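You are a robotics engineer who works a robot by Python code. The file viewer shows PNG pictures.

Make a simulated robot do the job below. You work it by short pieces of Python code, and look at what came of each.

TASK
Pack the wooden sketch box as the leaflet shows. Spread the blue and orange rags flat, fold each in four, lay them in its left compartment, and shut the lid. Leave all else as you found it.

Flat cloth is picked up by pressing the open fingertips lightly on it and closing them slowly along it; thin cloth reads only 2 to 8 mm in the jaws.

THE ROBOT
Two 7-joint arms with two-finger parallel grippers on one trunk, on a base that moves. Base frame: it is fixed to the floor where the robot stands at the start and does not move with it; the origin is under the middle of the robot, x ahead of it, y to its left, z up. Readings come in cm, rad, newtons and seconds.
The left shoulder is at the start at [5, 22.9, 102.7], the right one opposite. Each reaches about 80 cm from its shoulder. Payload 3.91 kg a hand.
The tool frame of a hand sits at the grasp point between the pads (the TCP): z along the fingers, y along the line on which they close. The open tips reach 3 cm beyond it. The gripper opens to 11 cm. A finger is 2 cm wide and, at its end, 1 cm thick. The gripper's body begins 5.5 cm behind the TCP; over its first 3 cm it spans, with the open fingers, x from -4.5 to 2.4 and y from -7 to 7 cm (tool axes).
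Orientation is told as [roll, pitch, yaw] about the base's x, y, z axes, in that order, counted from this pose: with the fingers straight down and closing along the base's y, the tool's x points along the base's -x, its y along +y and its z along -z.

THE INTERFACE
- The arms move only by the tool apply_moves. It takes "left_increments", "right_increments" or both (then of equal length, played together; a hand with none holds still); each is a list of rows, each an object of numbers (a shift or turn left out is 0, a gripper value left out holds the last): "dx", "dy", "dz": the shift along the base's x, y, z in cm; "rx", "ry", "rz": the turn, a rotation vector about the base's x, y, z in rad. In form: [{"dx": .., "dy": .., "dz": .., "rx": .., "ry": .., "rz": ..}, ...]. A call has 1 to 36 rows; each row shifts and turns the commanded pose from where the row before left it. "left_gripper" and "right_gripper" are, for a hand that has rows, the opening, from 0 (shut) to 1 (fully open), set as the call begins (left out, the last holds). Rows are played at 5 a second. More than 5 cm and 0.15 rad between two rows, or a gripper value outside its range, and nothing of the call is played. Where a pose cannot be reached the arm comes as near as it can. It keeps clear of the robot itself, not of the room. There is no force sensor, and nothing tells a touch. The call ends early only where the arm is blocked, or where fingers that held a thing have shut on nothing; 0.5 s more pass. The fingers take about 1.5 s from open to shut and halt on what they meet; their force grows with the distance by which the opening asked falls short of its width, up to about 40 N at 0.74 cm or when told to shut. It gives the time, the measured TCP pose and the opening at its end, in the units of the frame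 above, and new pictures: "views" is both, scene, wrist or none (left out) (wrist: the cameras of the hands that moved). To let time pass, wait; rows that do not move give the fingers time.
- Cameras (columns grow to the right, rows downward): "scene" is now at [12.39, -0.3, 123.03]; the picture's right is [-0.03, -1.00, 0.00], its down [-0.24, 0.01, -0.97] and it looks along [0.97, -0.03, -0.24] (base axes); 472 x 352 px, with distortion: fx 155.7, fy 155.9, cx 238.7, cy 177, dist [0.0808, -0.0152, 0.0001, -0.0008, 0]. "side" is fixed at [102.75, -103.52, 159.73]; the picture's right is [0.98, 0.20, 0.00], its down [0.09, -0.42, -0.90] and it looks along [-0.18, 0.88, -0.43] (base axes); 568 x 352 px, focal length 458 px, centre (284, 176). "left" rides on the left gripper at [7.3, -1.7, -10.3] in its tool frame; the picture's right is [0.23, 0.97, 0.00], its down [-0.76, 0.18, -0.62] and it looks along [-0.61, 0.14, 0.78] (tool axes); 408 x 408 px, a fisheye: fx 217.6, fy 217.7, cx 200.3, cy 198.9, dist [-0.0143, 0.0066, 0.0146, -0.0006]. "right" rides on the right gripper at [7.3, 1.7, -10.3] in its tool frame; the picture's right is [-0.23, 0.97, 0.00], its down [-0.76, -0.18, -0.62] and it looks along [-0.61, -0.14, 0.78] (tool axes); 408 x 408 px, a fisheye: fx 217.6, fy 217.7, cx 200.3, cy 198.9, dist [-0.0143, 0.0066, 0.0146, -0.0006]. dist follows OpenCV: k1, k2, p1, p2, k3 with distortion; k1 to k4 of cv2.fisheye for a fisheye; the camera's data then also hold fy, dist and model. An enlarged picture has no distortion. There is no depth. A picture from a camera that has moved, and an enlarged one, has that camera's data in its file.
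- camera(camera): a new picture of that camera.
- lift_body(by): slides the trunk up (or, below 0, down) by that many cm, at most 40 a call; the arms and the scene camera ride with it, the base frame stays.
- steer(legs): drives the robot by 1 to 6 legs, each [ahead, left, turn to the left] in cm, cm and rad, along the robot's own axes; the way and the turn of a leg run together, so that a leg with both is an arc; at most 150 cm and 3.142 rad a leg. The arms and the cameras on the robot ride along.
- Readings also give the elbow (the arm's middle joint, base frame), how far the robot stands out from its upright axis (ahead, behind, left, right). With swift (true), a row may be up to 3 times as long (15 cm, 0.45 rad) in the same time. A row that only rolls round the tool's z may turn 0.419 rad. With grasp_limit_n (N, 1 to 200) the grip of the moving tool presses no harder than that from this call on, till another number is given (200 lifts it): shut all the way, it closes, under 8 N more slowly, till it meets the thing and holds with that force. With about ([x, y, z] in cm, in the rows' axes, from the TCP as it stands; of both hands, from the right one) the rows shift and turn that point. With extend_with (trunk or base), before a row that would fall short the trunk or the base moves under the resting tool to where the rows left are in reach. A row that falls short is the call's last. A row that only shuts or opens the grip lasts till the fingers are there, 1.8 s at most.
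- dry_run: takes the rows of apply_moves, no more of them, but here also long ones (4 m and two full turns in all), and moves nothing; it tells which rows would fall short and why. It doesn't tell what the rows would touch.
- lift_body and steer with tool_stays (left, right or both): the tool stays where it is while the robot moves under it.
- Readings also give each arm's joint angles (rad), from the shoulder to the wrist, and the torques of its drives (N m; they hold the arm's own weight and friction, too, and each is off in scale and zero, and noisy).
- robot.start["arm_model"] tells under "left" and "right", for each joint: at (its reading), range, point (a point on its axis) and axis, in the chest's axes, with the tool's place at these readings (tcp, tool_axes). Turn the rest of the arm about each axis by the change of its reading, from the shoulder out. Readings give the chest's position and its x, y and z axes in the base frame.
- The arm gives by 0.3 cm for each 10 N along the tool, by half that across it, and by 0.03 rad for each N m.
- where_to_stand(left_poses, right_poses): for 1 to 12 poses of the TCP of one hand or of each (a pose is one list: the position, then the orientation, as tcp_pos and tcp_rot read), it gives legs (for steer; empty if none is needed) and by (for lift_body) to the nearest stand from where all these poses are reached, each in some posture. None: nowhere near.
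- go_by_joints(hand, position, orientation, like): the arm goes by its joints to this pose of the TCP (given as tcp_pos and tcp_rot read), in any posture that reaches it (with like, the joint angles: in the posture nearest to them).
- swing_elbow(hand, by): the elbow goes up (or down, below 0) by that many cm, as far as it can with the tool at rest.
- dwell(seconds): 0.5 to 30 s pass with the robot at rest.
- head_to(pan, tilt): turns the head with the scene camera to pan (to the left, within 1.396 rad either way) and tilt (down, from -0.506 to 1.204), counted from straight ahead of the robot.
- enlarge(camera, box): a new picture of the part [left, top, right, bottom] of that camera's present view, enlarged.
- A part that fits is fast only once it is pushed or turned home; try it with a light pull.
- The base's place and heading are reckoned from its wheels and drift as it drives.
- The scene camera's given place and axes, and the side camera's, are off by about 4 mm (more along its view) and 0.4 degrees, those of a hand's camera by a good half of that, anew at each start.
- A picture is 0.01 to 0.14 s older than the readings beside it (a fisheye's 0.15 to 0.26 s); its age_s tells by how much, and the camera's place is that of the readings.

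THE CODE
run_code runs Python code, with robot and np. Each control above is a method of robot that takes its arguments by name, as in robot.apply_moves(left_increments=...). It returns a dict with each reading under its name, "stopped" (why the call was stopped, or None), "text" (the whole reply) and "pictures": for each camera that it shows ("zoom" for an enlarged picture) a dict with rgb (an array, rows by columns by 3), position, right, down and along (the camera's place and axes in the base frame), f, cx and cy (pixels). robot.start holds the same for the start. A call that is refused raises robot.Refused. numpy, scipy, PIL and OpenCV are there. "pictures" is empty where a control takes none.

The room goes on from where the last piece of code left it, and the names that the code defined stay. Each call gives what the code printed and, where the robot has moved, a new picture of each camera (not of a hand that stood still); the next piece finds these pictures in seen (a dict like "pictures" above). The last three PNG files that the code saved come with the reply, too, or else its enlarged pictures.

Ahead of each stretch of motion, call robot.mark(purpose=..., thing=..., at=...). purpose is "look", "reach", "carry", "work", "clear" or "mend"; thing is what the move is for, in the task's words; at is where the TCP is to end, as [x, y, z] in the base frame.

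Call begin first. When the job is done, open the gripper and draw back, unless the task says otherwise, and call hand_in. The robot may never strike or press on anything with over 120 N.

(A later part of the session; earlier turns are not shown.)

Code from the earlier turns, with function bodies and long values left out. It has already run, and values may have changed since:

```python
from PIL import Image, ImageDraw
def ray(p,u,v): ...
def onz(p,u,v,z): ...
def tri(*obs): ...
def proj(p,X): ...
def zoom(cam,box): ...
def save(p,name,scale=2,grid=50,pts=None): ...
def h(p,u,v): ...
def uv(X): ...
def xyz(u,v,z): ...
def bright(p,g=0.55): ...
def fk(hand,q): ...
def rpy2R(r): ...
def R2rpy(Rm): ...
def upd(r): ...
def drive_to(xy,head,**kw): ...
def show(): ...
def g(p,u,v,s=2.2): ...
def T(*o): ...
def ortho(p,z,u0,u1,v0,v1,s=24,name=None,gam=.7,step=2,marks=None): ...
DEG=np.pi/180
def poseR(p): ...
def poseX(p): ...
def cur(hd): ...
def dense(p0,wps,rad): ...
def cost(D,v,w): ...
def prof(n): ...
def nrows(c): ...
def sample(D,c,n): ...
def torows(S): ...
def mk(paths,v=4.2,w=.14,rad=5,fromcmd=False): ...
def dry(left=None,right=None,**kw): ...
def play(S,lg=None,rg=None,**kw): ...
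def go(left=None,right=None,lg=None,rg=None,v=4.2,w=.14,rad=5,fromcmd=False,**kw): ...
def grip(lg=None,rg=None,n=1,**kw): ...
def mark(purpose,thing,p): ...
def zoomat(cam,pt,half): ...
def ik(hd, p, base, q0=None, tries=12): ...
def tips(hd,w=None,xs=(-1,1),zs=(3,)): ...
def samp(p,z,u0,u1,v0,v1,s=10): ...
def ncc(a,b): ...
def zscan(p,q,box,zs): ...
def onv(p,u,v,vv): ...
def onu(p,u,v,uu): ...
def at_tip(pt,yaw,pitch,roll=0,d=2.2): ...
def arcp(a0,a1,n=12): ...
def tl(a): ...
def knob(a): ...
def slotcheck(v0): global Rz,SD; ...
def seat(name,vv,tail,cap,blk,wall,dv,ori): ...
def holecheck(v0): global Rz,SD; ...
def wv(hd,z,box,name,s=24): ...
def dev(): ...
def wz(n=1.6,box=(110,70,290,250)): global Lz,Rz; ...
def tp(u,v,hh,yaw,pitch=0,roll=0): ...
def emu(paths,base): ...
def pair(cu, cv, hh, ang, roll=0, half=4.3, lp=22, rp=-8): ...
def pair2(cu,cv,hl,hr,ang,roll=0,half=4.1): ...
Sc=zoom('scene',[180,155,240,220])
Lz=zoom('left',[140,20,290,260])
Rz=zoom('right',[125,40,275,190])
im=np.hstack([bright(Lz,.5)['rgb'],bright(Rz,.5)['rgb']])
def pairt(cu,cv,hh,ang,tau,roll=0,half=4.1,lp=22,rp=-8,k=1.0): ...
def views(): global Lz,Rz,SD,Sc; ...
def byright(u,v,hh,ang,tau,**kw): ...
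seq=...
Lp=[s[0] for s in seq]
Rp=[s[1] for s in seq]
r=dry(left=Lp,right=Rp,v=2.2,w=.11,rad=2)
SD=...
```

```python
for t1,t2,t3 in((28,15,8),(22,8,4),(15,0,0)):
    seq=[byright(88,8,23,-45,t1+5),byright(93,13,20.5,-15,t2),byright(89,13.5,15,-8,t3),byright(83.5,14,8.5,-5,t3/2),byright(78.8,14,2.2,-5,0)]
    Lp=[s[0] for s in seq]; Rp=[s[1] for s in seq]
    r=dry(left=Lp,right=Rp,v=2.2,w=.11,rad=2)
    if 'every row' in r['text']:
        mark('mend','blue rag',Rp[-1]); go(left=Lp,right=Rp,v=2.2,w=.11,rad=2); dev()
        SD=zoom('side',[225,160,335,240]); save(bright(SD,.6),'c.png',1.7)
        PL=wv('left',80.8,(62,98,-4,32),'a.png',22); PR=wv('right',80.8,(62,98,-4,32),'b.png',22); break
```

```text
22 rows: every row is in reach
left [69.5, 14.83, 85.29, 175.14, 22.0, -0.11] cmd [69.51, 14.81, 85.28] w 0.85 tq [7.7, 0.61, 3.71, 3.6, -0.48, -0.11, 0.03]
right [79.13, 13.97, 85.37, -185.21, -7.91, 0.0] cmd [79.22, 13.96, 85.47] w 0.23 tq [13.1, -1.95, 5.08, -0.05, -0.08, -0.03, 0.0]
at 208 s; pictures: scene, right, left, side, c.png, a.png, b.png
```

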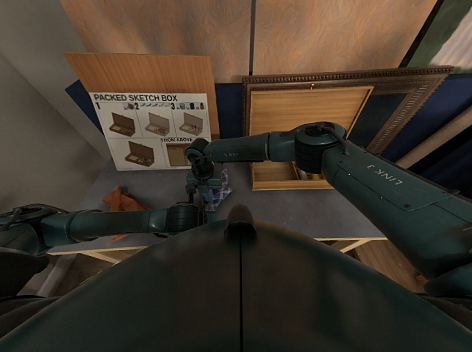

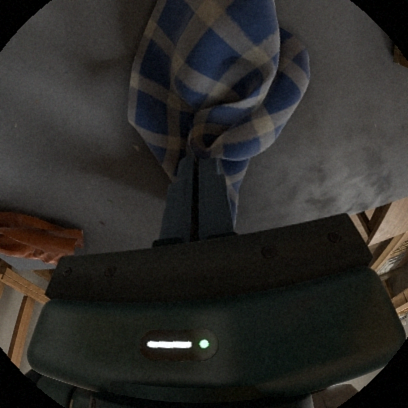

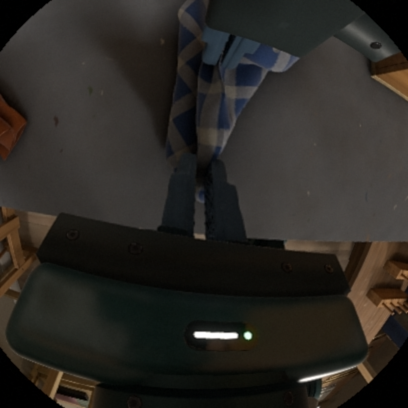

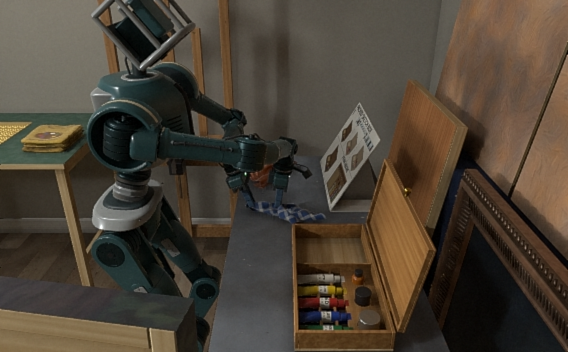

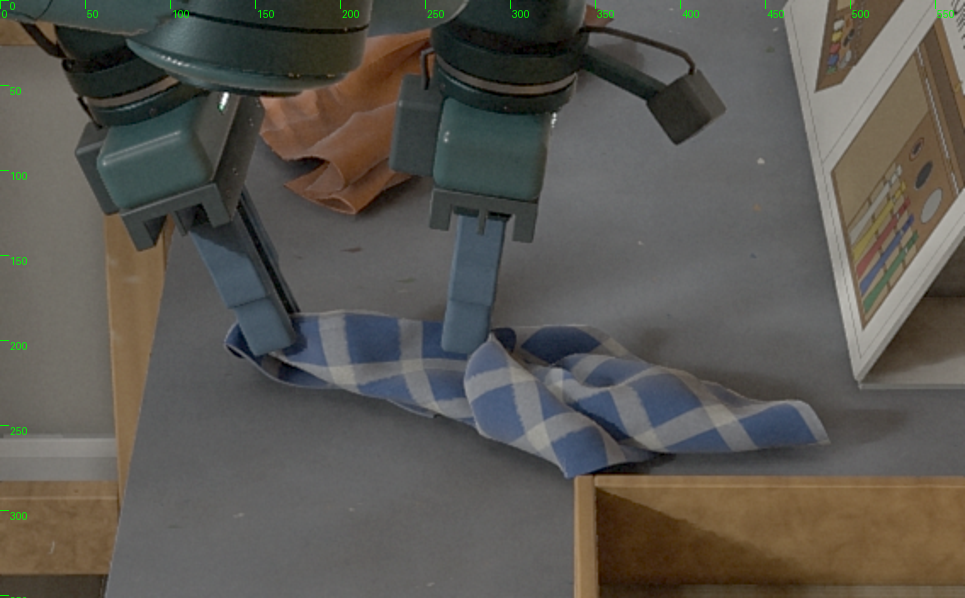

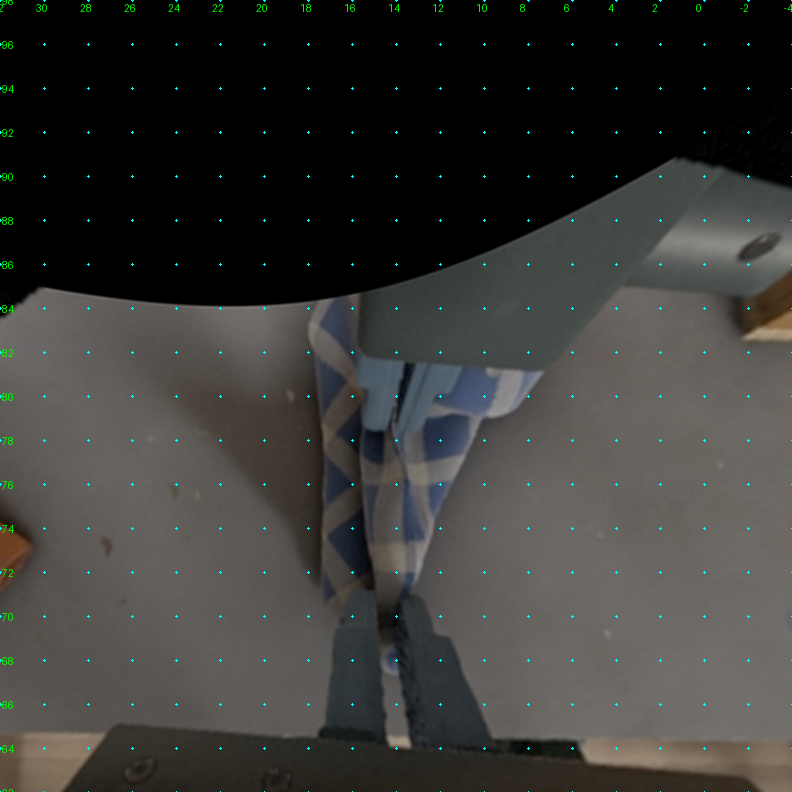

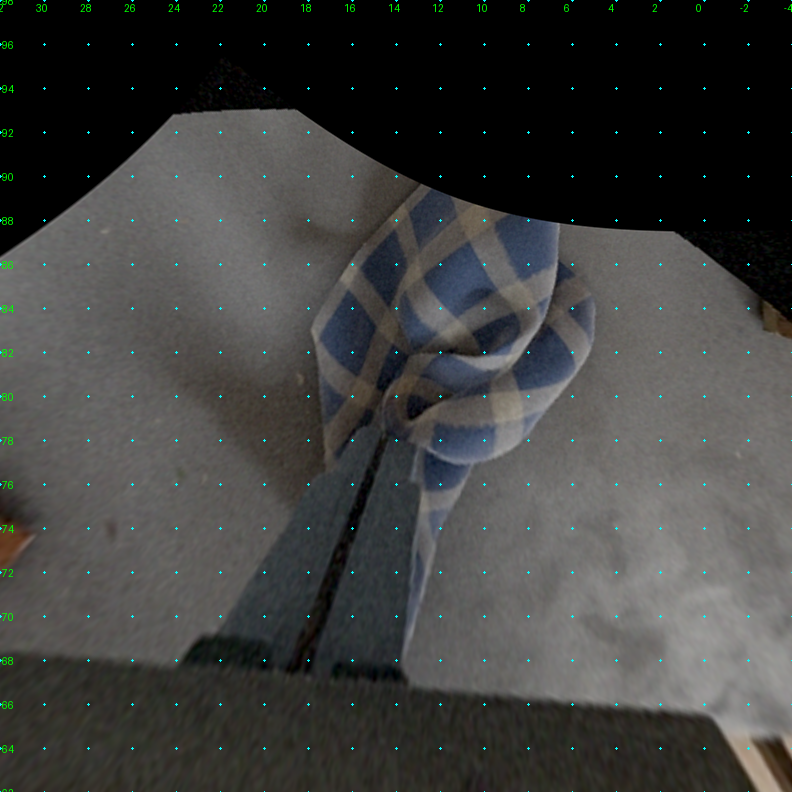

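```python
mark('mend','blue rag',tp(88,-3,15,-120)); grip(lg=3,rg=3)
cl,cr=cur('left'),cur('right')
Lp=[tp(69.5,15.5,8,172,20),tp(76,30,17,90,0)]; Rp=[tp(79.5,13.5,9,-183,-8),tp(86,-3,17,-100,0)]
r=dry(left=Lp,right=Rp,rad=3); go(left=Lp,right=Rp,rad=3)
def topviews(box=(60,100,-8,36),z=81.3,s=22):
    global Sc,PL,PR,SD
    c=((box[0]+box[1])/2,(box[2]+box[3])/2,z)
    Sc=zoomat('scene',c,62); a=ortho(Sc,z,*box,s=s,name='a.png',gam=.65)
    PL=robot.camera(camera='left')['pictures']['left']; PR=robot.camera(camera='right')['pictures']['right']
    ortho(PL,z,*box,s=16,name='t1.png',gam=.6); ortho(PR,z,*box,s=16,name='t2.png',gam=.6)
    Image.fromarray(np.hstack([np.array(Image.open('t1.png')),np.array(Image.open('t2.png'))])).save('b.png')
    SD=zoomat('side',(c[0]-1.5,c[1],z),52); save(bright(SD,.6),'c.png',1.7)
    for n in('a.png','b.png'): Image.open(n).copy().save(n)
topviews()
```

```text
widths 2.95 3.02
14 rows: every row is in reach
at 212 s; pictures: scene, right, left, side, c.png, a.png, b.png
```

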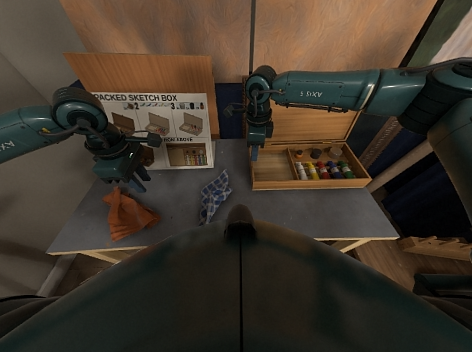

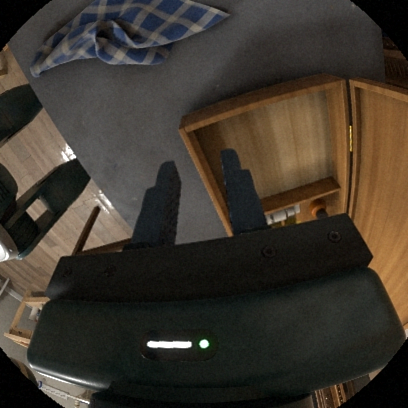

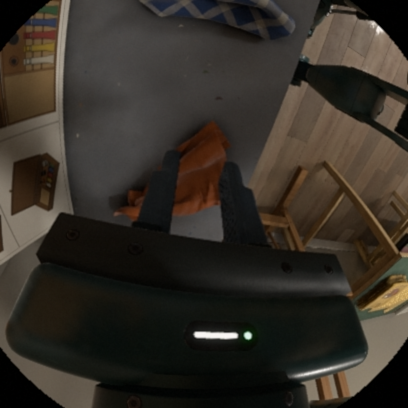

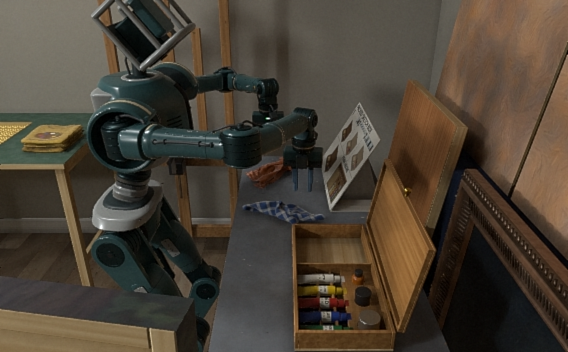

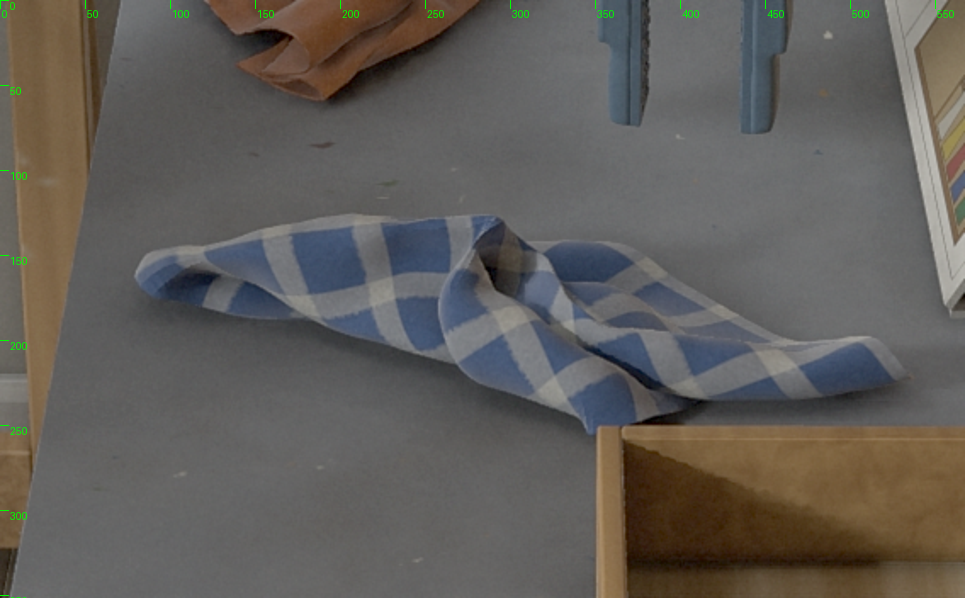

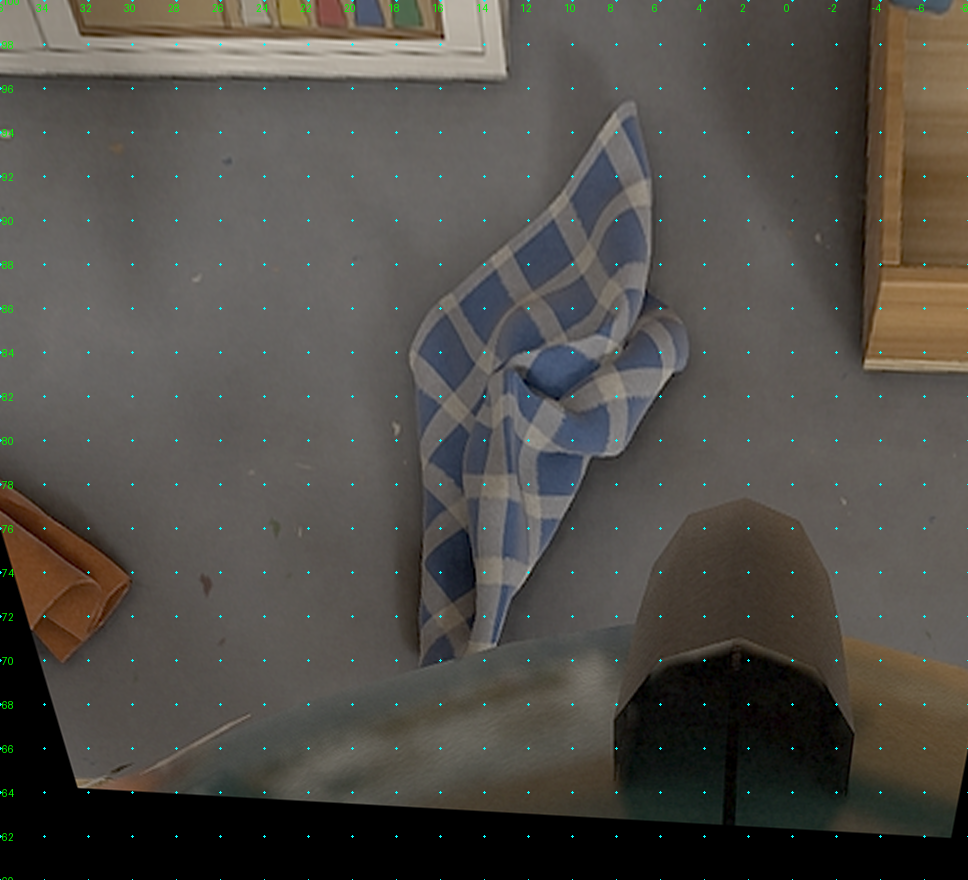

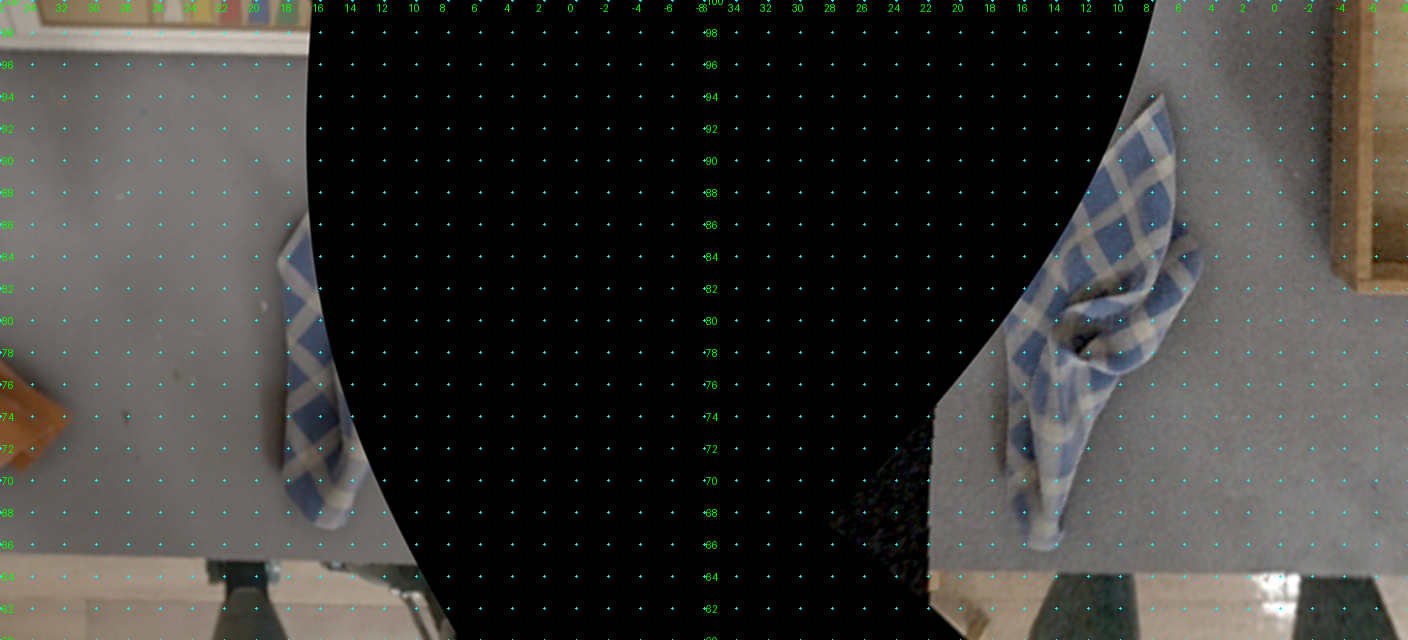

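```python
gp=tp(91.8,8.0,-.2,-110)
mark('mend','blue rag',gp); go(right=[tp(91.5,7.6,5,-110),gp],rg=3.7,v=2.6,rad=2); dev()
Rz=zoom('right',[110,70,290,250]); save(bright(Rz,.55),'a.png',1.4)
if cur('right')[2]-gp[2]>.14:
    grip(rg=0,grasp_limit_n=7); grip(rg=0,grasp_limit_n=25)
    Rz=zoom('right',[110,70,290,250]); save(bright(Rz,.55),'b.png',1.4)
```

```text
left [75.91, 30.02, 100.36, 89.93, 0.23, 0.0] cmd [76.0, 30.0, 100.3] w 2.95 tq [8.1, 2.26, 5.08, -0.02, -0.17, -0.1, 0.09]
right [91.79, 8.03, 83.4, -109.81, -0.11, -0.23] cmd [91.8, 8.0, 83.1] w 3.73 tq [12.23, -1.03, 2.2, 0.13, -0.28, -0.41, 0.08]
widths 2.95 0.85
widths 2.95 0.15
at 217 s; pictures: scene, right, side, a.png, b.png
```

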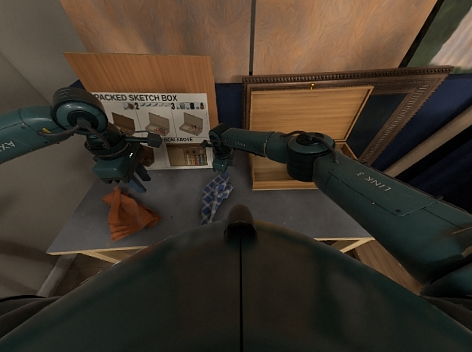

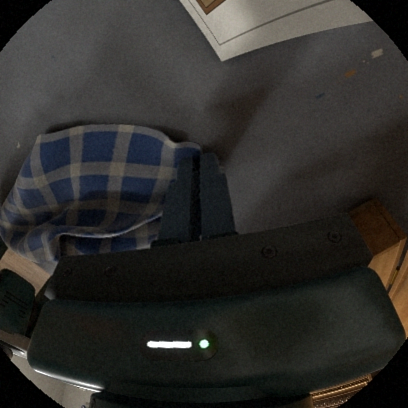

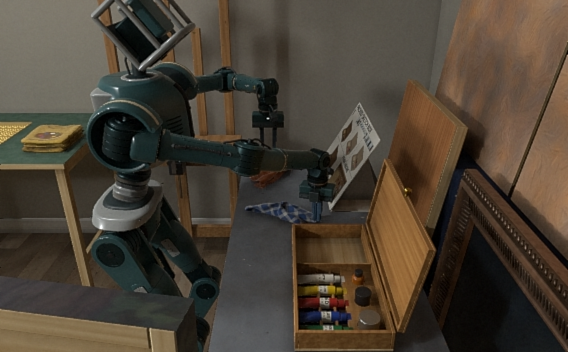

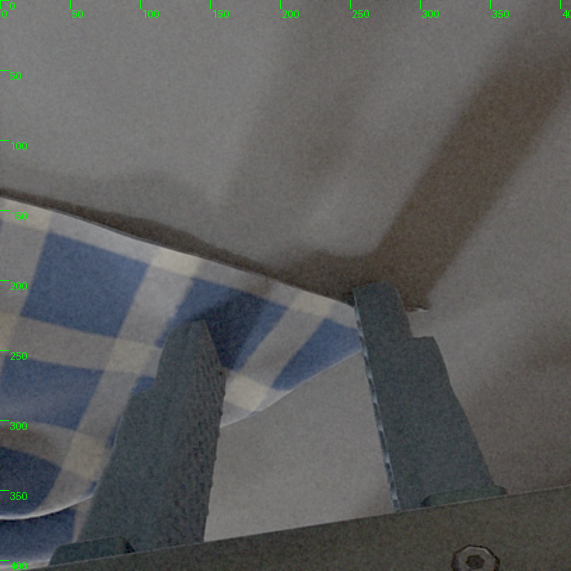

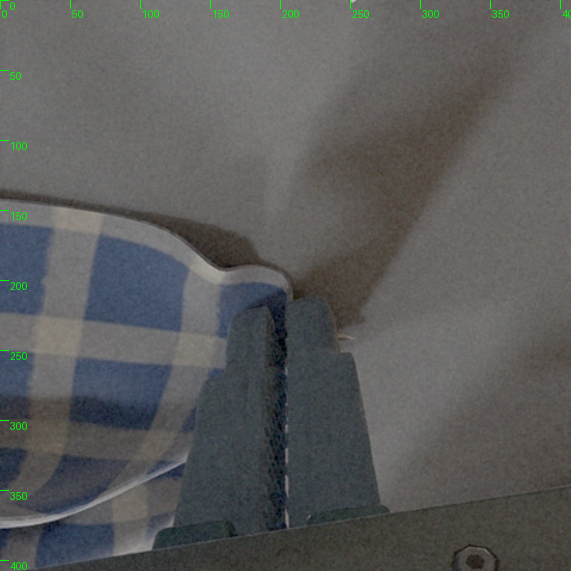

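```python
Rp=[tp(90,8,8,-108),tp(82,6,24,-98),tp(79,4,38,-90)]
Lp=[tp(77,28,17,90,60)]
r=dry(left=Lp,right=Rp,rad=4)
if 'every row' in r['text']:
    mark('mend','blue rag',Rp[-1]); go(left=Lp,right=Rp,rad=4,v=3.5); upd(robot.dwell(seconds=1)); dev()
def hang(c,hs=60):
    global SD,Sc,Lz
    SD=zoomat('side',(c[0]-1.5,c[1],c[2]),hs*1.7); save(bright(SD,.6),'c.png',1.7)
    Sc=zoomat('scene',c,hs); save(bright(Sc,.6),'a.png',1.8)
    Lz=zoom('left',[40,0,360,260]); save(bright(Lz,.6),'b.png',2)
hang((79,4,102))
```

```text
12 rows: every row is in reach
left [77.06, 30.58, 98.78, 89.7, 59.76, -0.34] cmd [77.0, 30.6, 98.8] w 2.95 tq [6.66, 5.95, 5.5, 0.63, 0.55, -0.05, 0.09]
right [79.01, 3.99, 120.99, -89.98, -0.29, -0.29] cmd [79.0, 4.0, 121.3] w 0.17 tq [12.66, 1.57, 5.39, -2.14, -0.07, -0.04, -0.02]
at 222 s; pictures: scene, right, left, side, c.png, a.png, b.png
```

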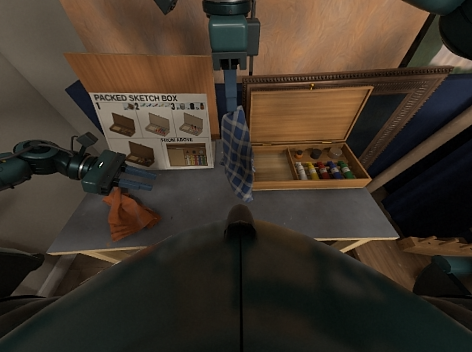

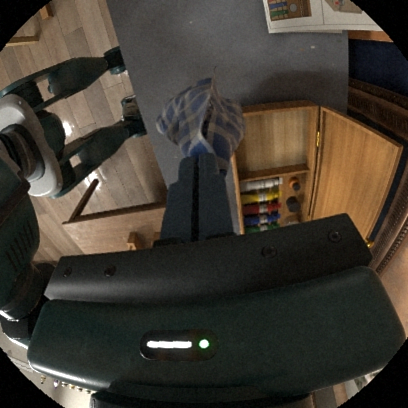

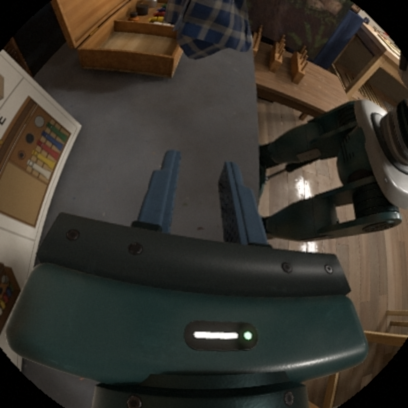

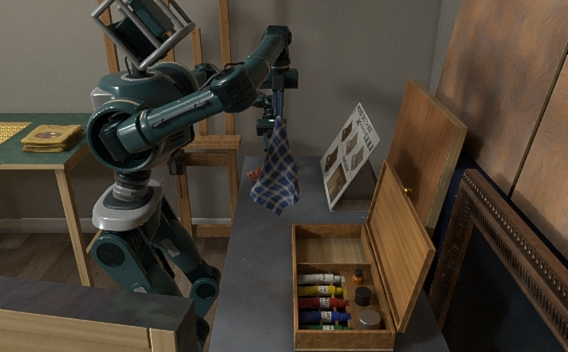

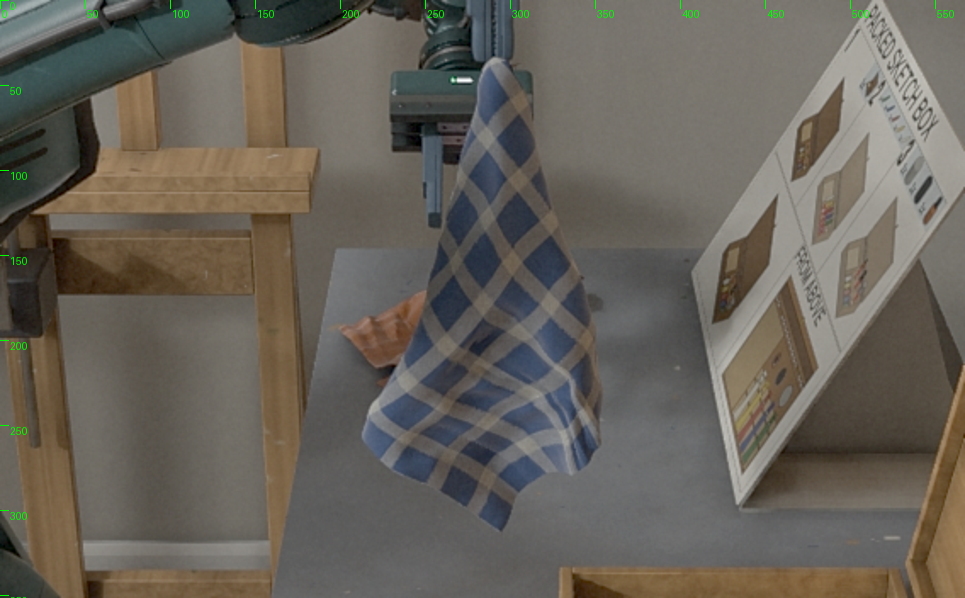

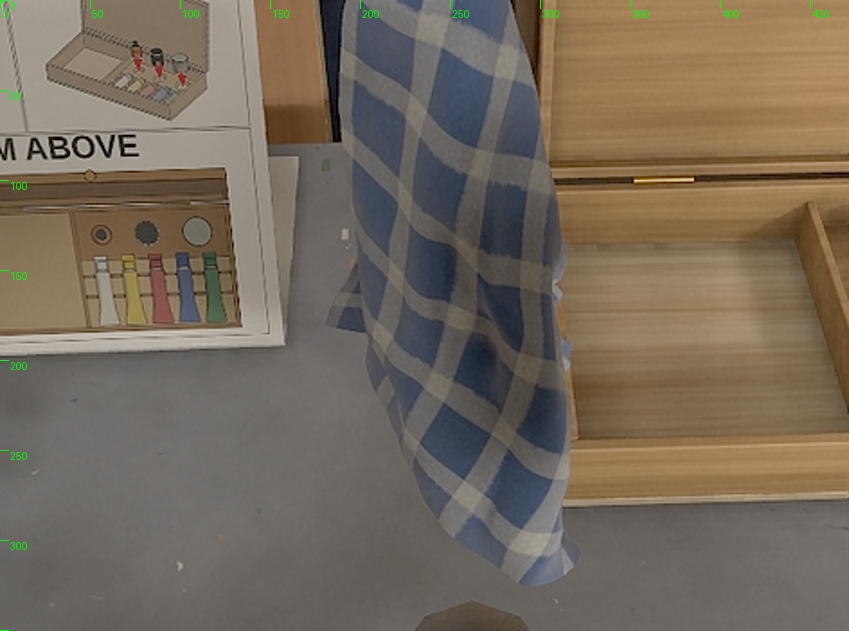

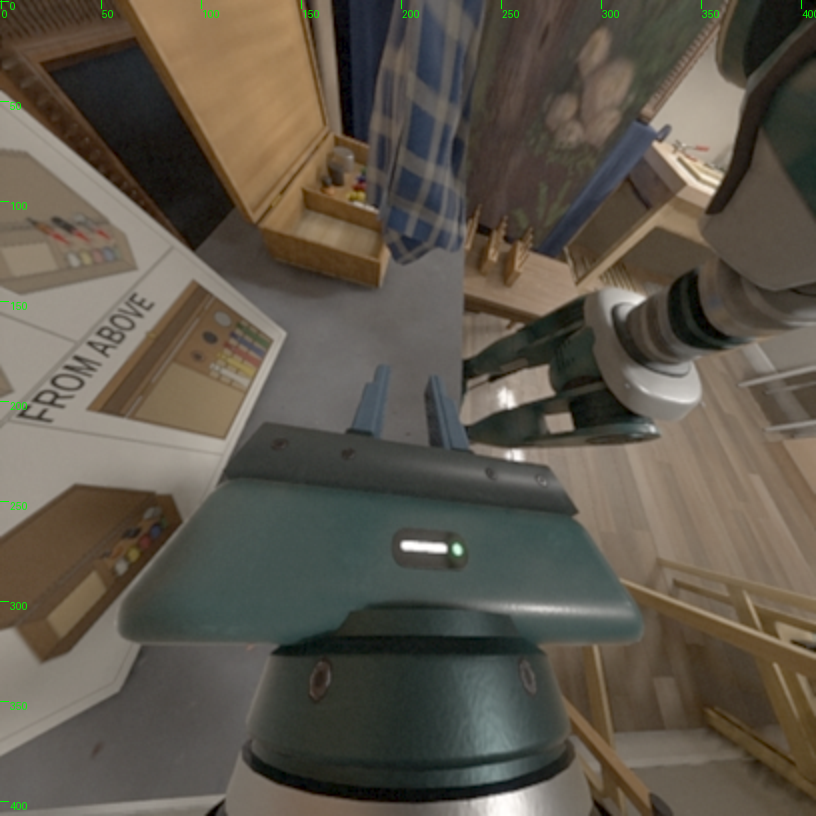

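```python
Lz=zoom('left',[160,0,270,80]); save(bright(Lz,.5),'a.png',2.1)
Rz=zoom('right',[145,60,260,170]); save(bright(Rz,.5),'b.png',2.1)
cs=g(Sc,327,325,1.8)
for z in (90,92,94,96): X=onz(*cs,z); print(uv(X),(proj(Lz,X)*2.1).round(0),(proj(Rz,X)*2.1).round(0))
```

```text
[89.93  9.27 90.  ] [[-196.  729.]] [[815. -53.]]
[88.06  9.04 92.  ] [[-125.  654.]] [[752. -17.]]
[86.19  8.81 94.  ] [[-45. 570.]] [[684.  23.]]
[84.31  8.59 96.  ] [[ 46. 475.]] [[612.  65.]]
at 222 s; pictures: a.png, b.png
```

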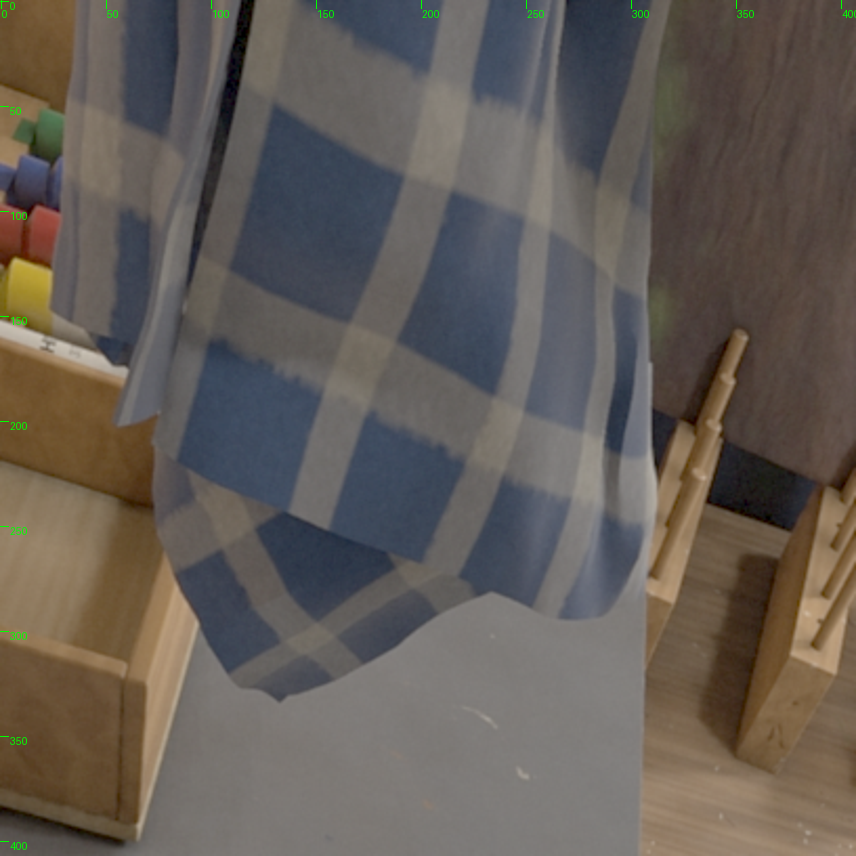

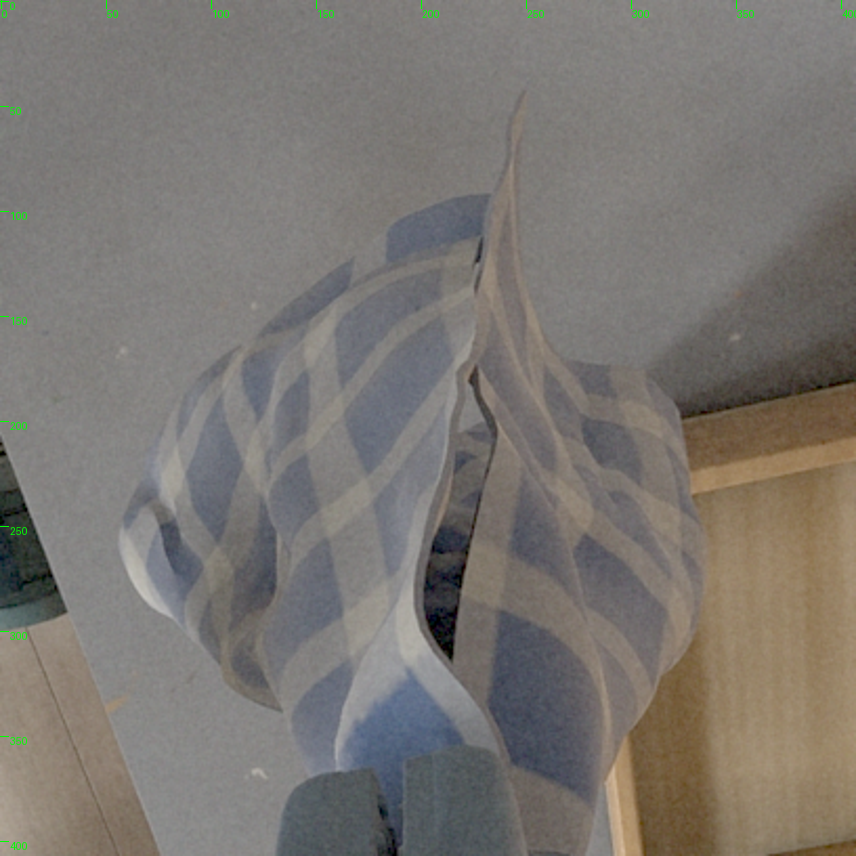

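```python
print('fin',T(g(Lz,118,424,2.1),g(Rz,525,92,2.1)),T(g(Lz,118,424,2.1),g(Rz,525,92,2.1),cs))
print('other',T(g(Lz,155,440,2.1),g(Rz,490,195,2.1)))
```

```text
fin (array([82.65,  8.69, 97.21]), [0.28, 0.28]) (array([82.75,  8.59, 97.32]), [0.25, 0.39, 0.29])
other (array([81.89,  6.99, 96.35]), [0.56, 0.56])
at 222 s; pictures: none, as the robot has not moved
```

```python
FO=[90,78,0]
gp=at_tip((82.6,7.0,98.1),*FO,3.0); pre=at_tip((82.6,10.9,98.95),*FO,3.0)
r=dry(left=[pre,gp])
mark('mend','blue rag',gp); go(left=[pre],lg=2.4); dev()
Lz=zoom('left',[130,70,270,210]); save(bright(Lz,.5),'a.png',2,pts=[xyz(82.65,8.7,97.2)])
Rz=zoom('right',[145,40,260,150]); save(bright(Rz,.5),'b.png',2,pts=tips('left'))
```

```text
7 rows: every row is in reach
left [82.65, 13.72, 99.49, 90.79, 78.09, 1.2] cmd [82.6, 13.83, 99.57] w 2.45 tq [9.46, 3.77, 6.0, 2.47, 0.56, -0.18, 0.06]
right [79.02, 3.99, 120.99, -89.98, -0.29, -0.29] cmd [79.0, 4.0, 121.3] w 0.17 tq [12.32, 2.29, 5.32, -2.14, -0.07, -0.06, -0.01]
at 224 s; pictures: scene, left, side, a.png, b.png
```

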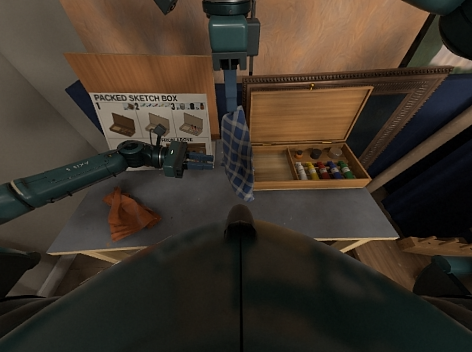

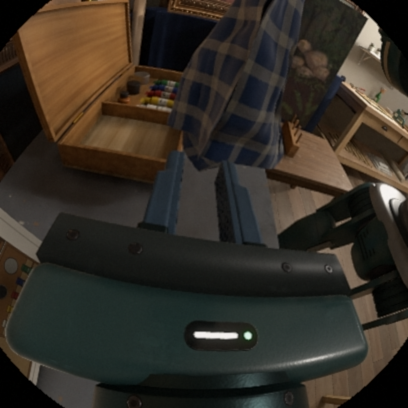

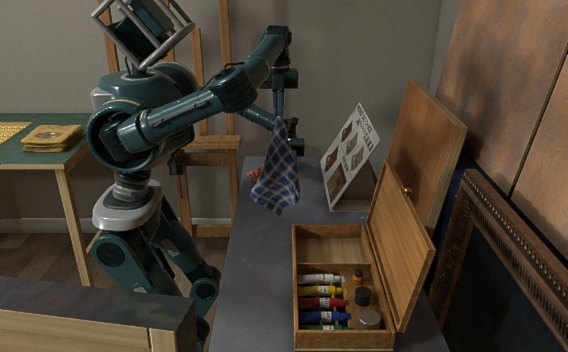

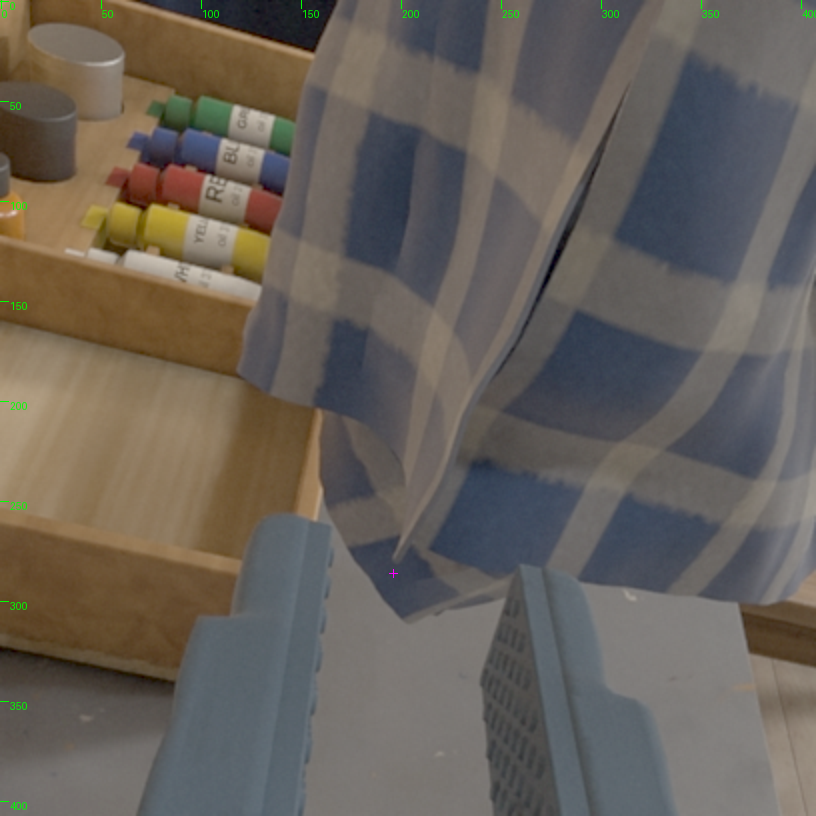

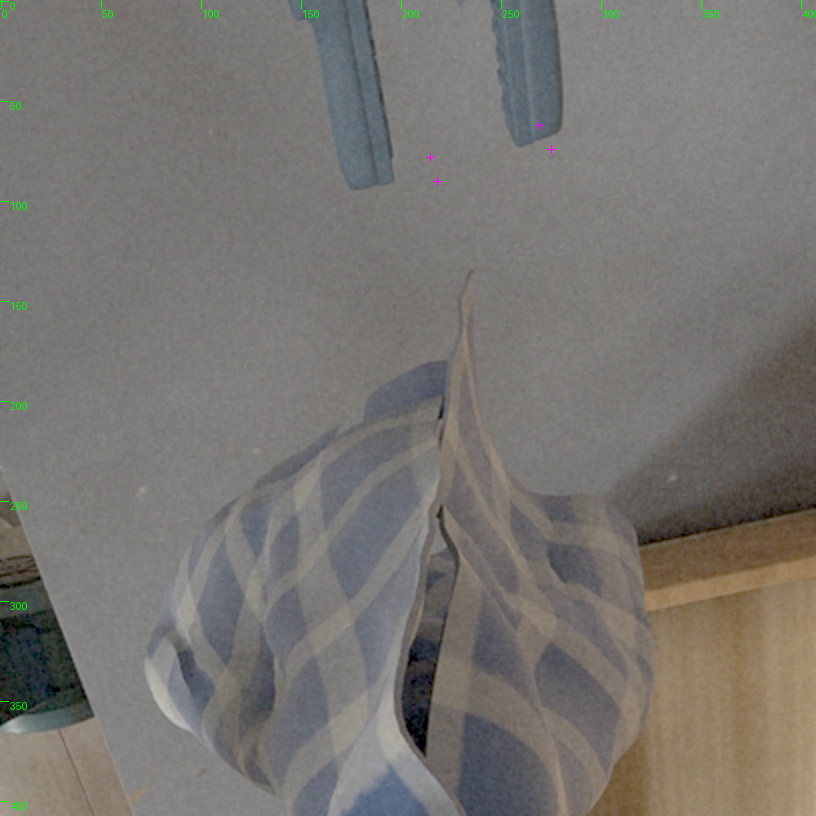

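```python
gp=at_tip((82.6,6.9,98.35),*FO,3.0)
go(left=[gp],v=1.5); grip(lg=0,grasp_limit_n=20); dev()
Lz=zoom('left',[130,70,270,210]); save(bright(Lz,.5),'a.png',1.6)
Rz=zoom('right',[145,40,260,150]); save(bright(Rz,.5),'b.png',1.6)
```

```text
widths 0.2 0.17
left [82.6, 9.91, 99.04, 91.3, 78.09, 1.09] cmd [82.6, 9.83, 98.97] w 0.2 tq [10.24, 2.45, 5.73, 2.4, 0.43, -0.14, 0.1]
right [79.01, 3.99, 120.99, -90.1, -0.29, -0.29] cmd [79.0, 4.0, 121.3] w 0.17 tq [12.68, 1.72, 5.44, -2.25, -0.06, -0.02, -0.03]
at 227 s; pictures: scene, left, side, a.png, b.png
```

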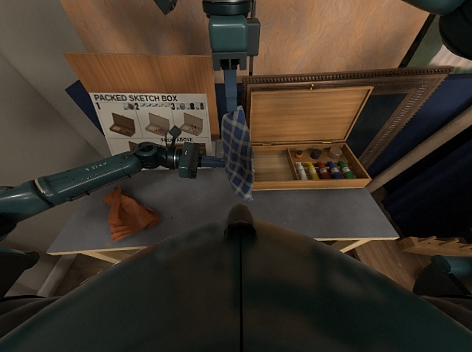

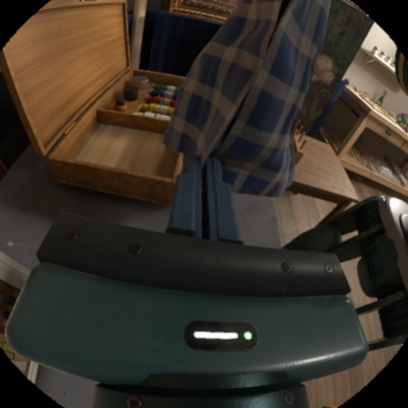

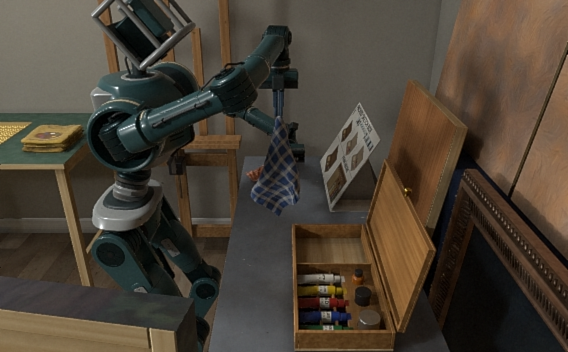

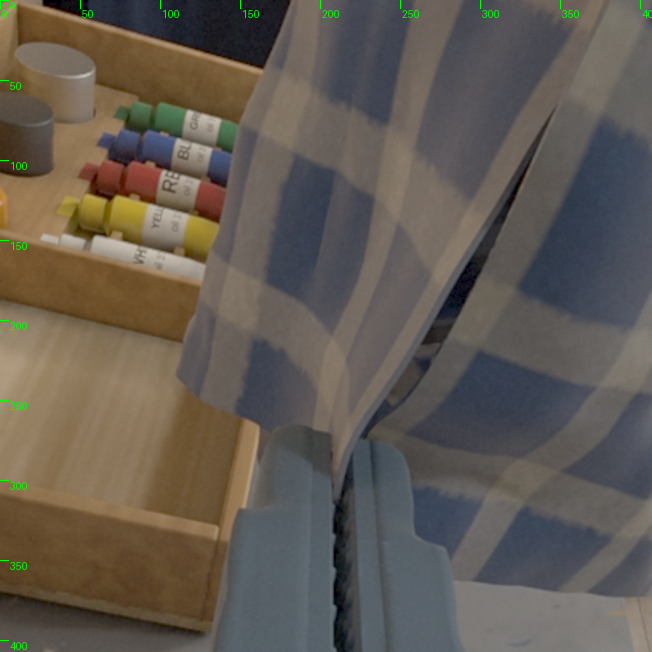

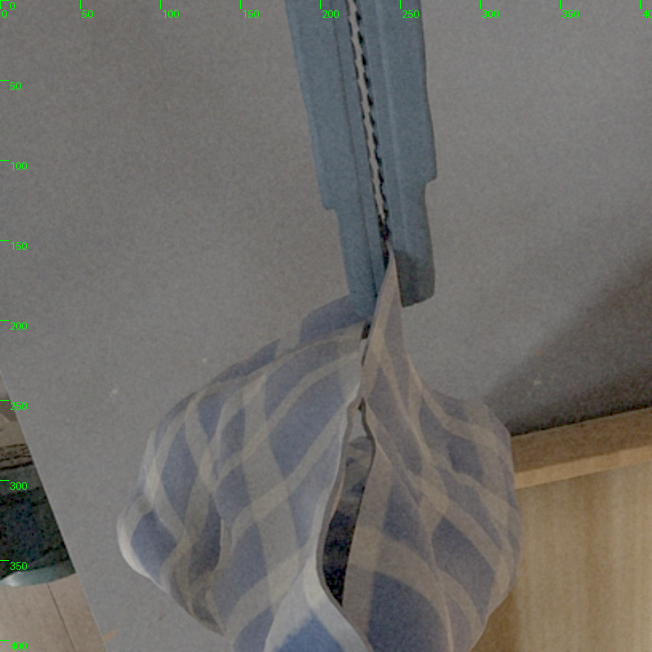

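```python
Lp=[];Rp=[]
for t in np.linspace(0,1,7)[1:]:
    a=(13+(96-13)*t)*DEG
    r0=np.array([79+1*t,4+2*t,37.7-7.5*t]); du=3.6*(1-t)**2; L_=np.sqrt(20.3**2-du**2)
    Rp.append(tp(*r0,-90,10*t)); Lp.append(tp(r0[0]+du,r0[1]+L_*np.sin(a),r0[2]-L_*np.cos(a),90,78-68*t))
r=dry(left=Lp,right=Rp,v=3,rad=2)
if 'every row' in r['text']:
    mark('mend','blue rag',Lp[-1]); go(left=Lp,right=Rp,v=3,rad=2); dev()
    hang((80,15,98),70)
```

```text
11 rows: every row is in reach
left [79.94, 26.74, 115.59, 89.93, 9.68, -0.17] cmd [80.0, 26.71, 115.58] w 0.2 tq [10.36, -1.42, 4.97, -2.18, -0.28, -0.02, 0.13]
right [80.02, 5.48, 113.45, -89.93, 9.8, 0.29] cmd [80.0, 5.48, 113.45] w 0.17 tq [13.02, 1.0, 5.95, -1.53, -0.12, 0.02, -0.01]
at 230 s; pictures: scene, right, left, side, c.png, a.png, b.png
```

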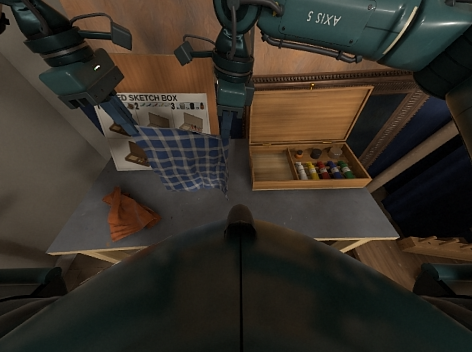

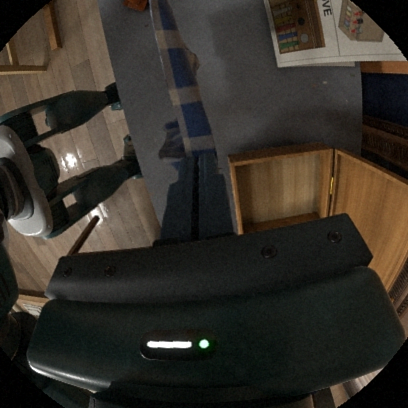

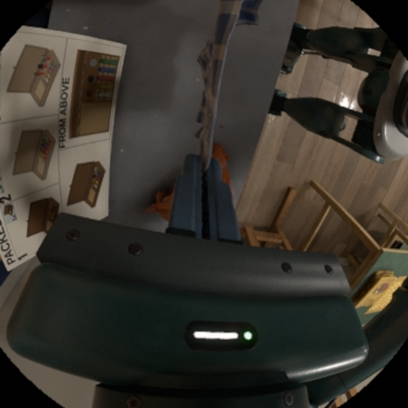

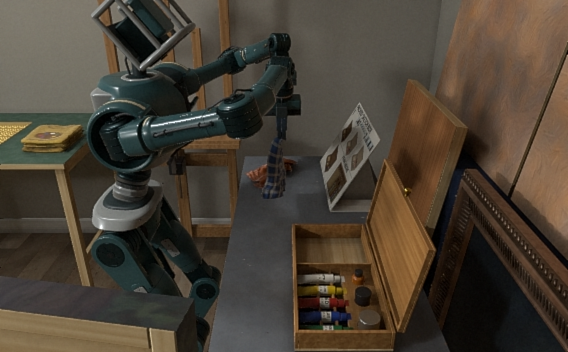

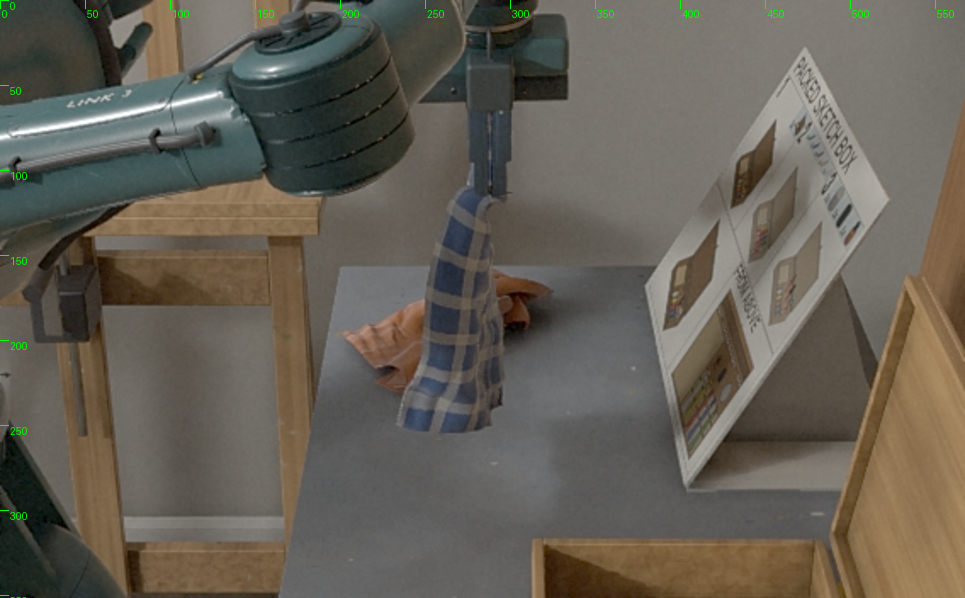

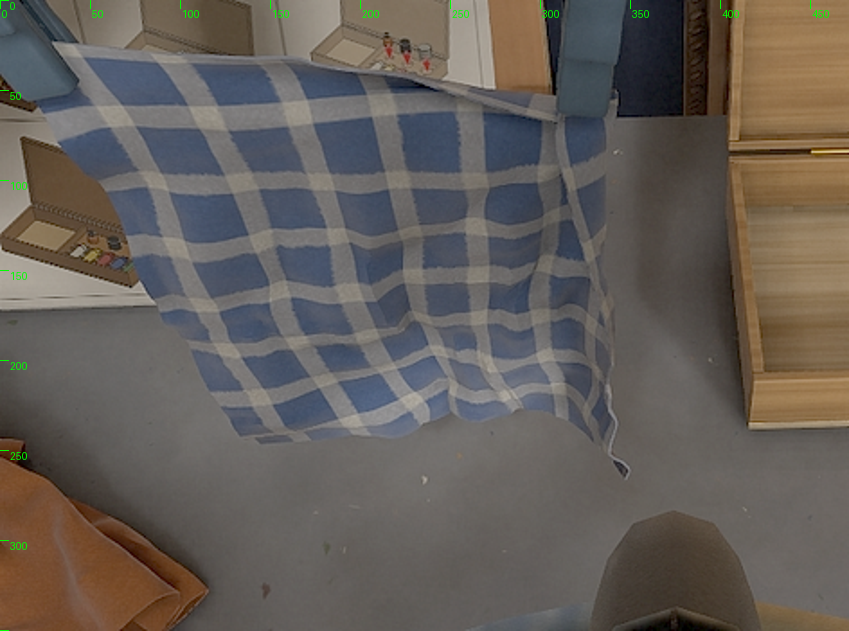

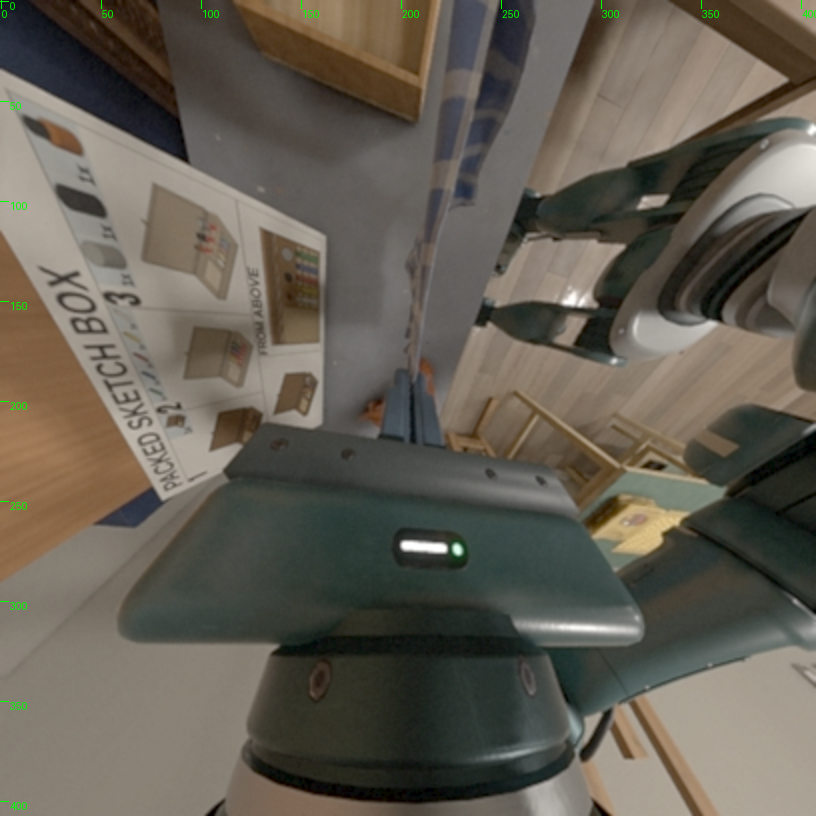

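```python
def two(u,hh,vl=26.4,vr=6.15,dr=2.0,roll=0):
    # dr: the right grip sits that much further down the cloth
    k=np.clip((hh-1.2)/3,0,1)
    return tp(u,vl,hh,90,10,roll), tp(u-dr*(1-k),vr,max(hh-dr*k,1.2),-90,10,-roll)
seq=[two(69,30,roll=12),two(67.3,27,roll=14),two(70.5,23,roll=14),two(82,12,roll=10),two(89.3,4.4,roll=4),two(93.2,1.3,roll=2)]
Lp=[s[0] for s in seq]; Rp=[s[1] for s in seq]
r=dry(left=Lp,right=Rp,v=3,rad=1.5)
if 'every row' in r['text']:
    mark('mend','blue rag',Lp[-1]); go(left=Lp,right=Rp,v=3,rad=1.5); dev()
    topviews(z=80.8)
```

```text
19 rows: every row is in reach
left [93.38, 26.89, 84.47, 89.93, 10.2, 2.12] cmd [93.3, 26.92, 84.55] w 0.2 tq [13.69, 1.27, 4.95, 0.52, -0.15, -0.27, 0.14]
right [91.34, 5.63, 84.45, -89.98, 9.91, -2.18] cmd [91.37, 5.63, 84.49] w 0.17 tq [15.53, -0.69, 4.13, 0.28, -0.08, -0.2, 0.0]
at 236 s; pictures: scene, right, left, side, c.png, a.png, b.png
```

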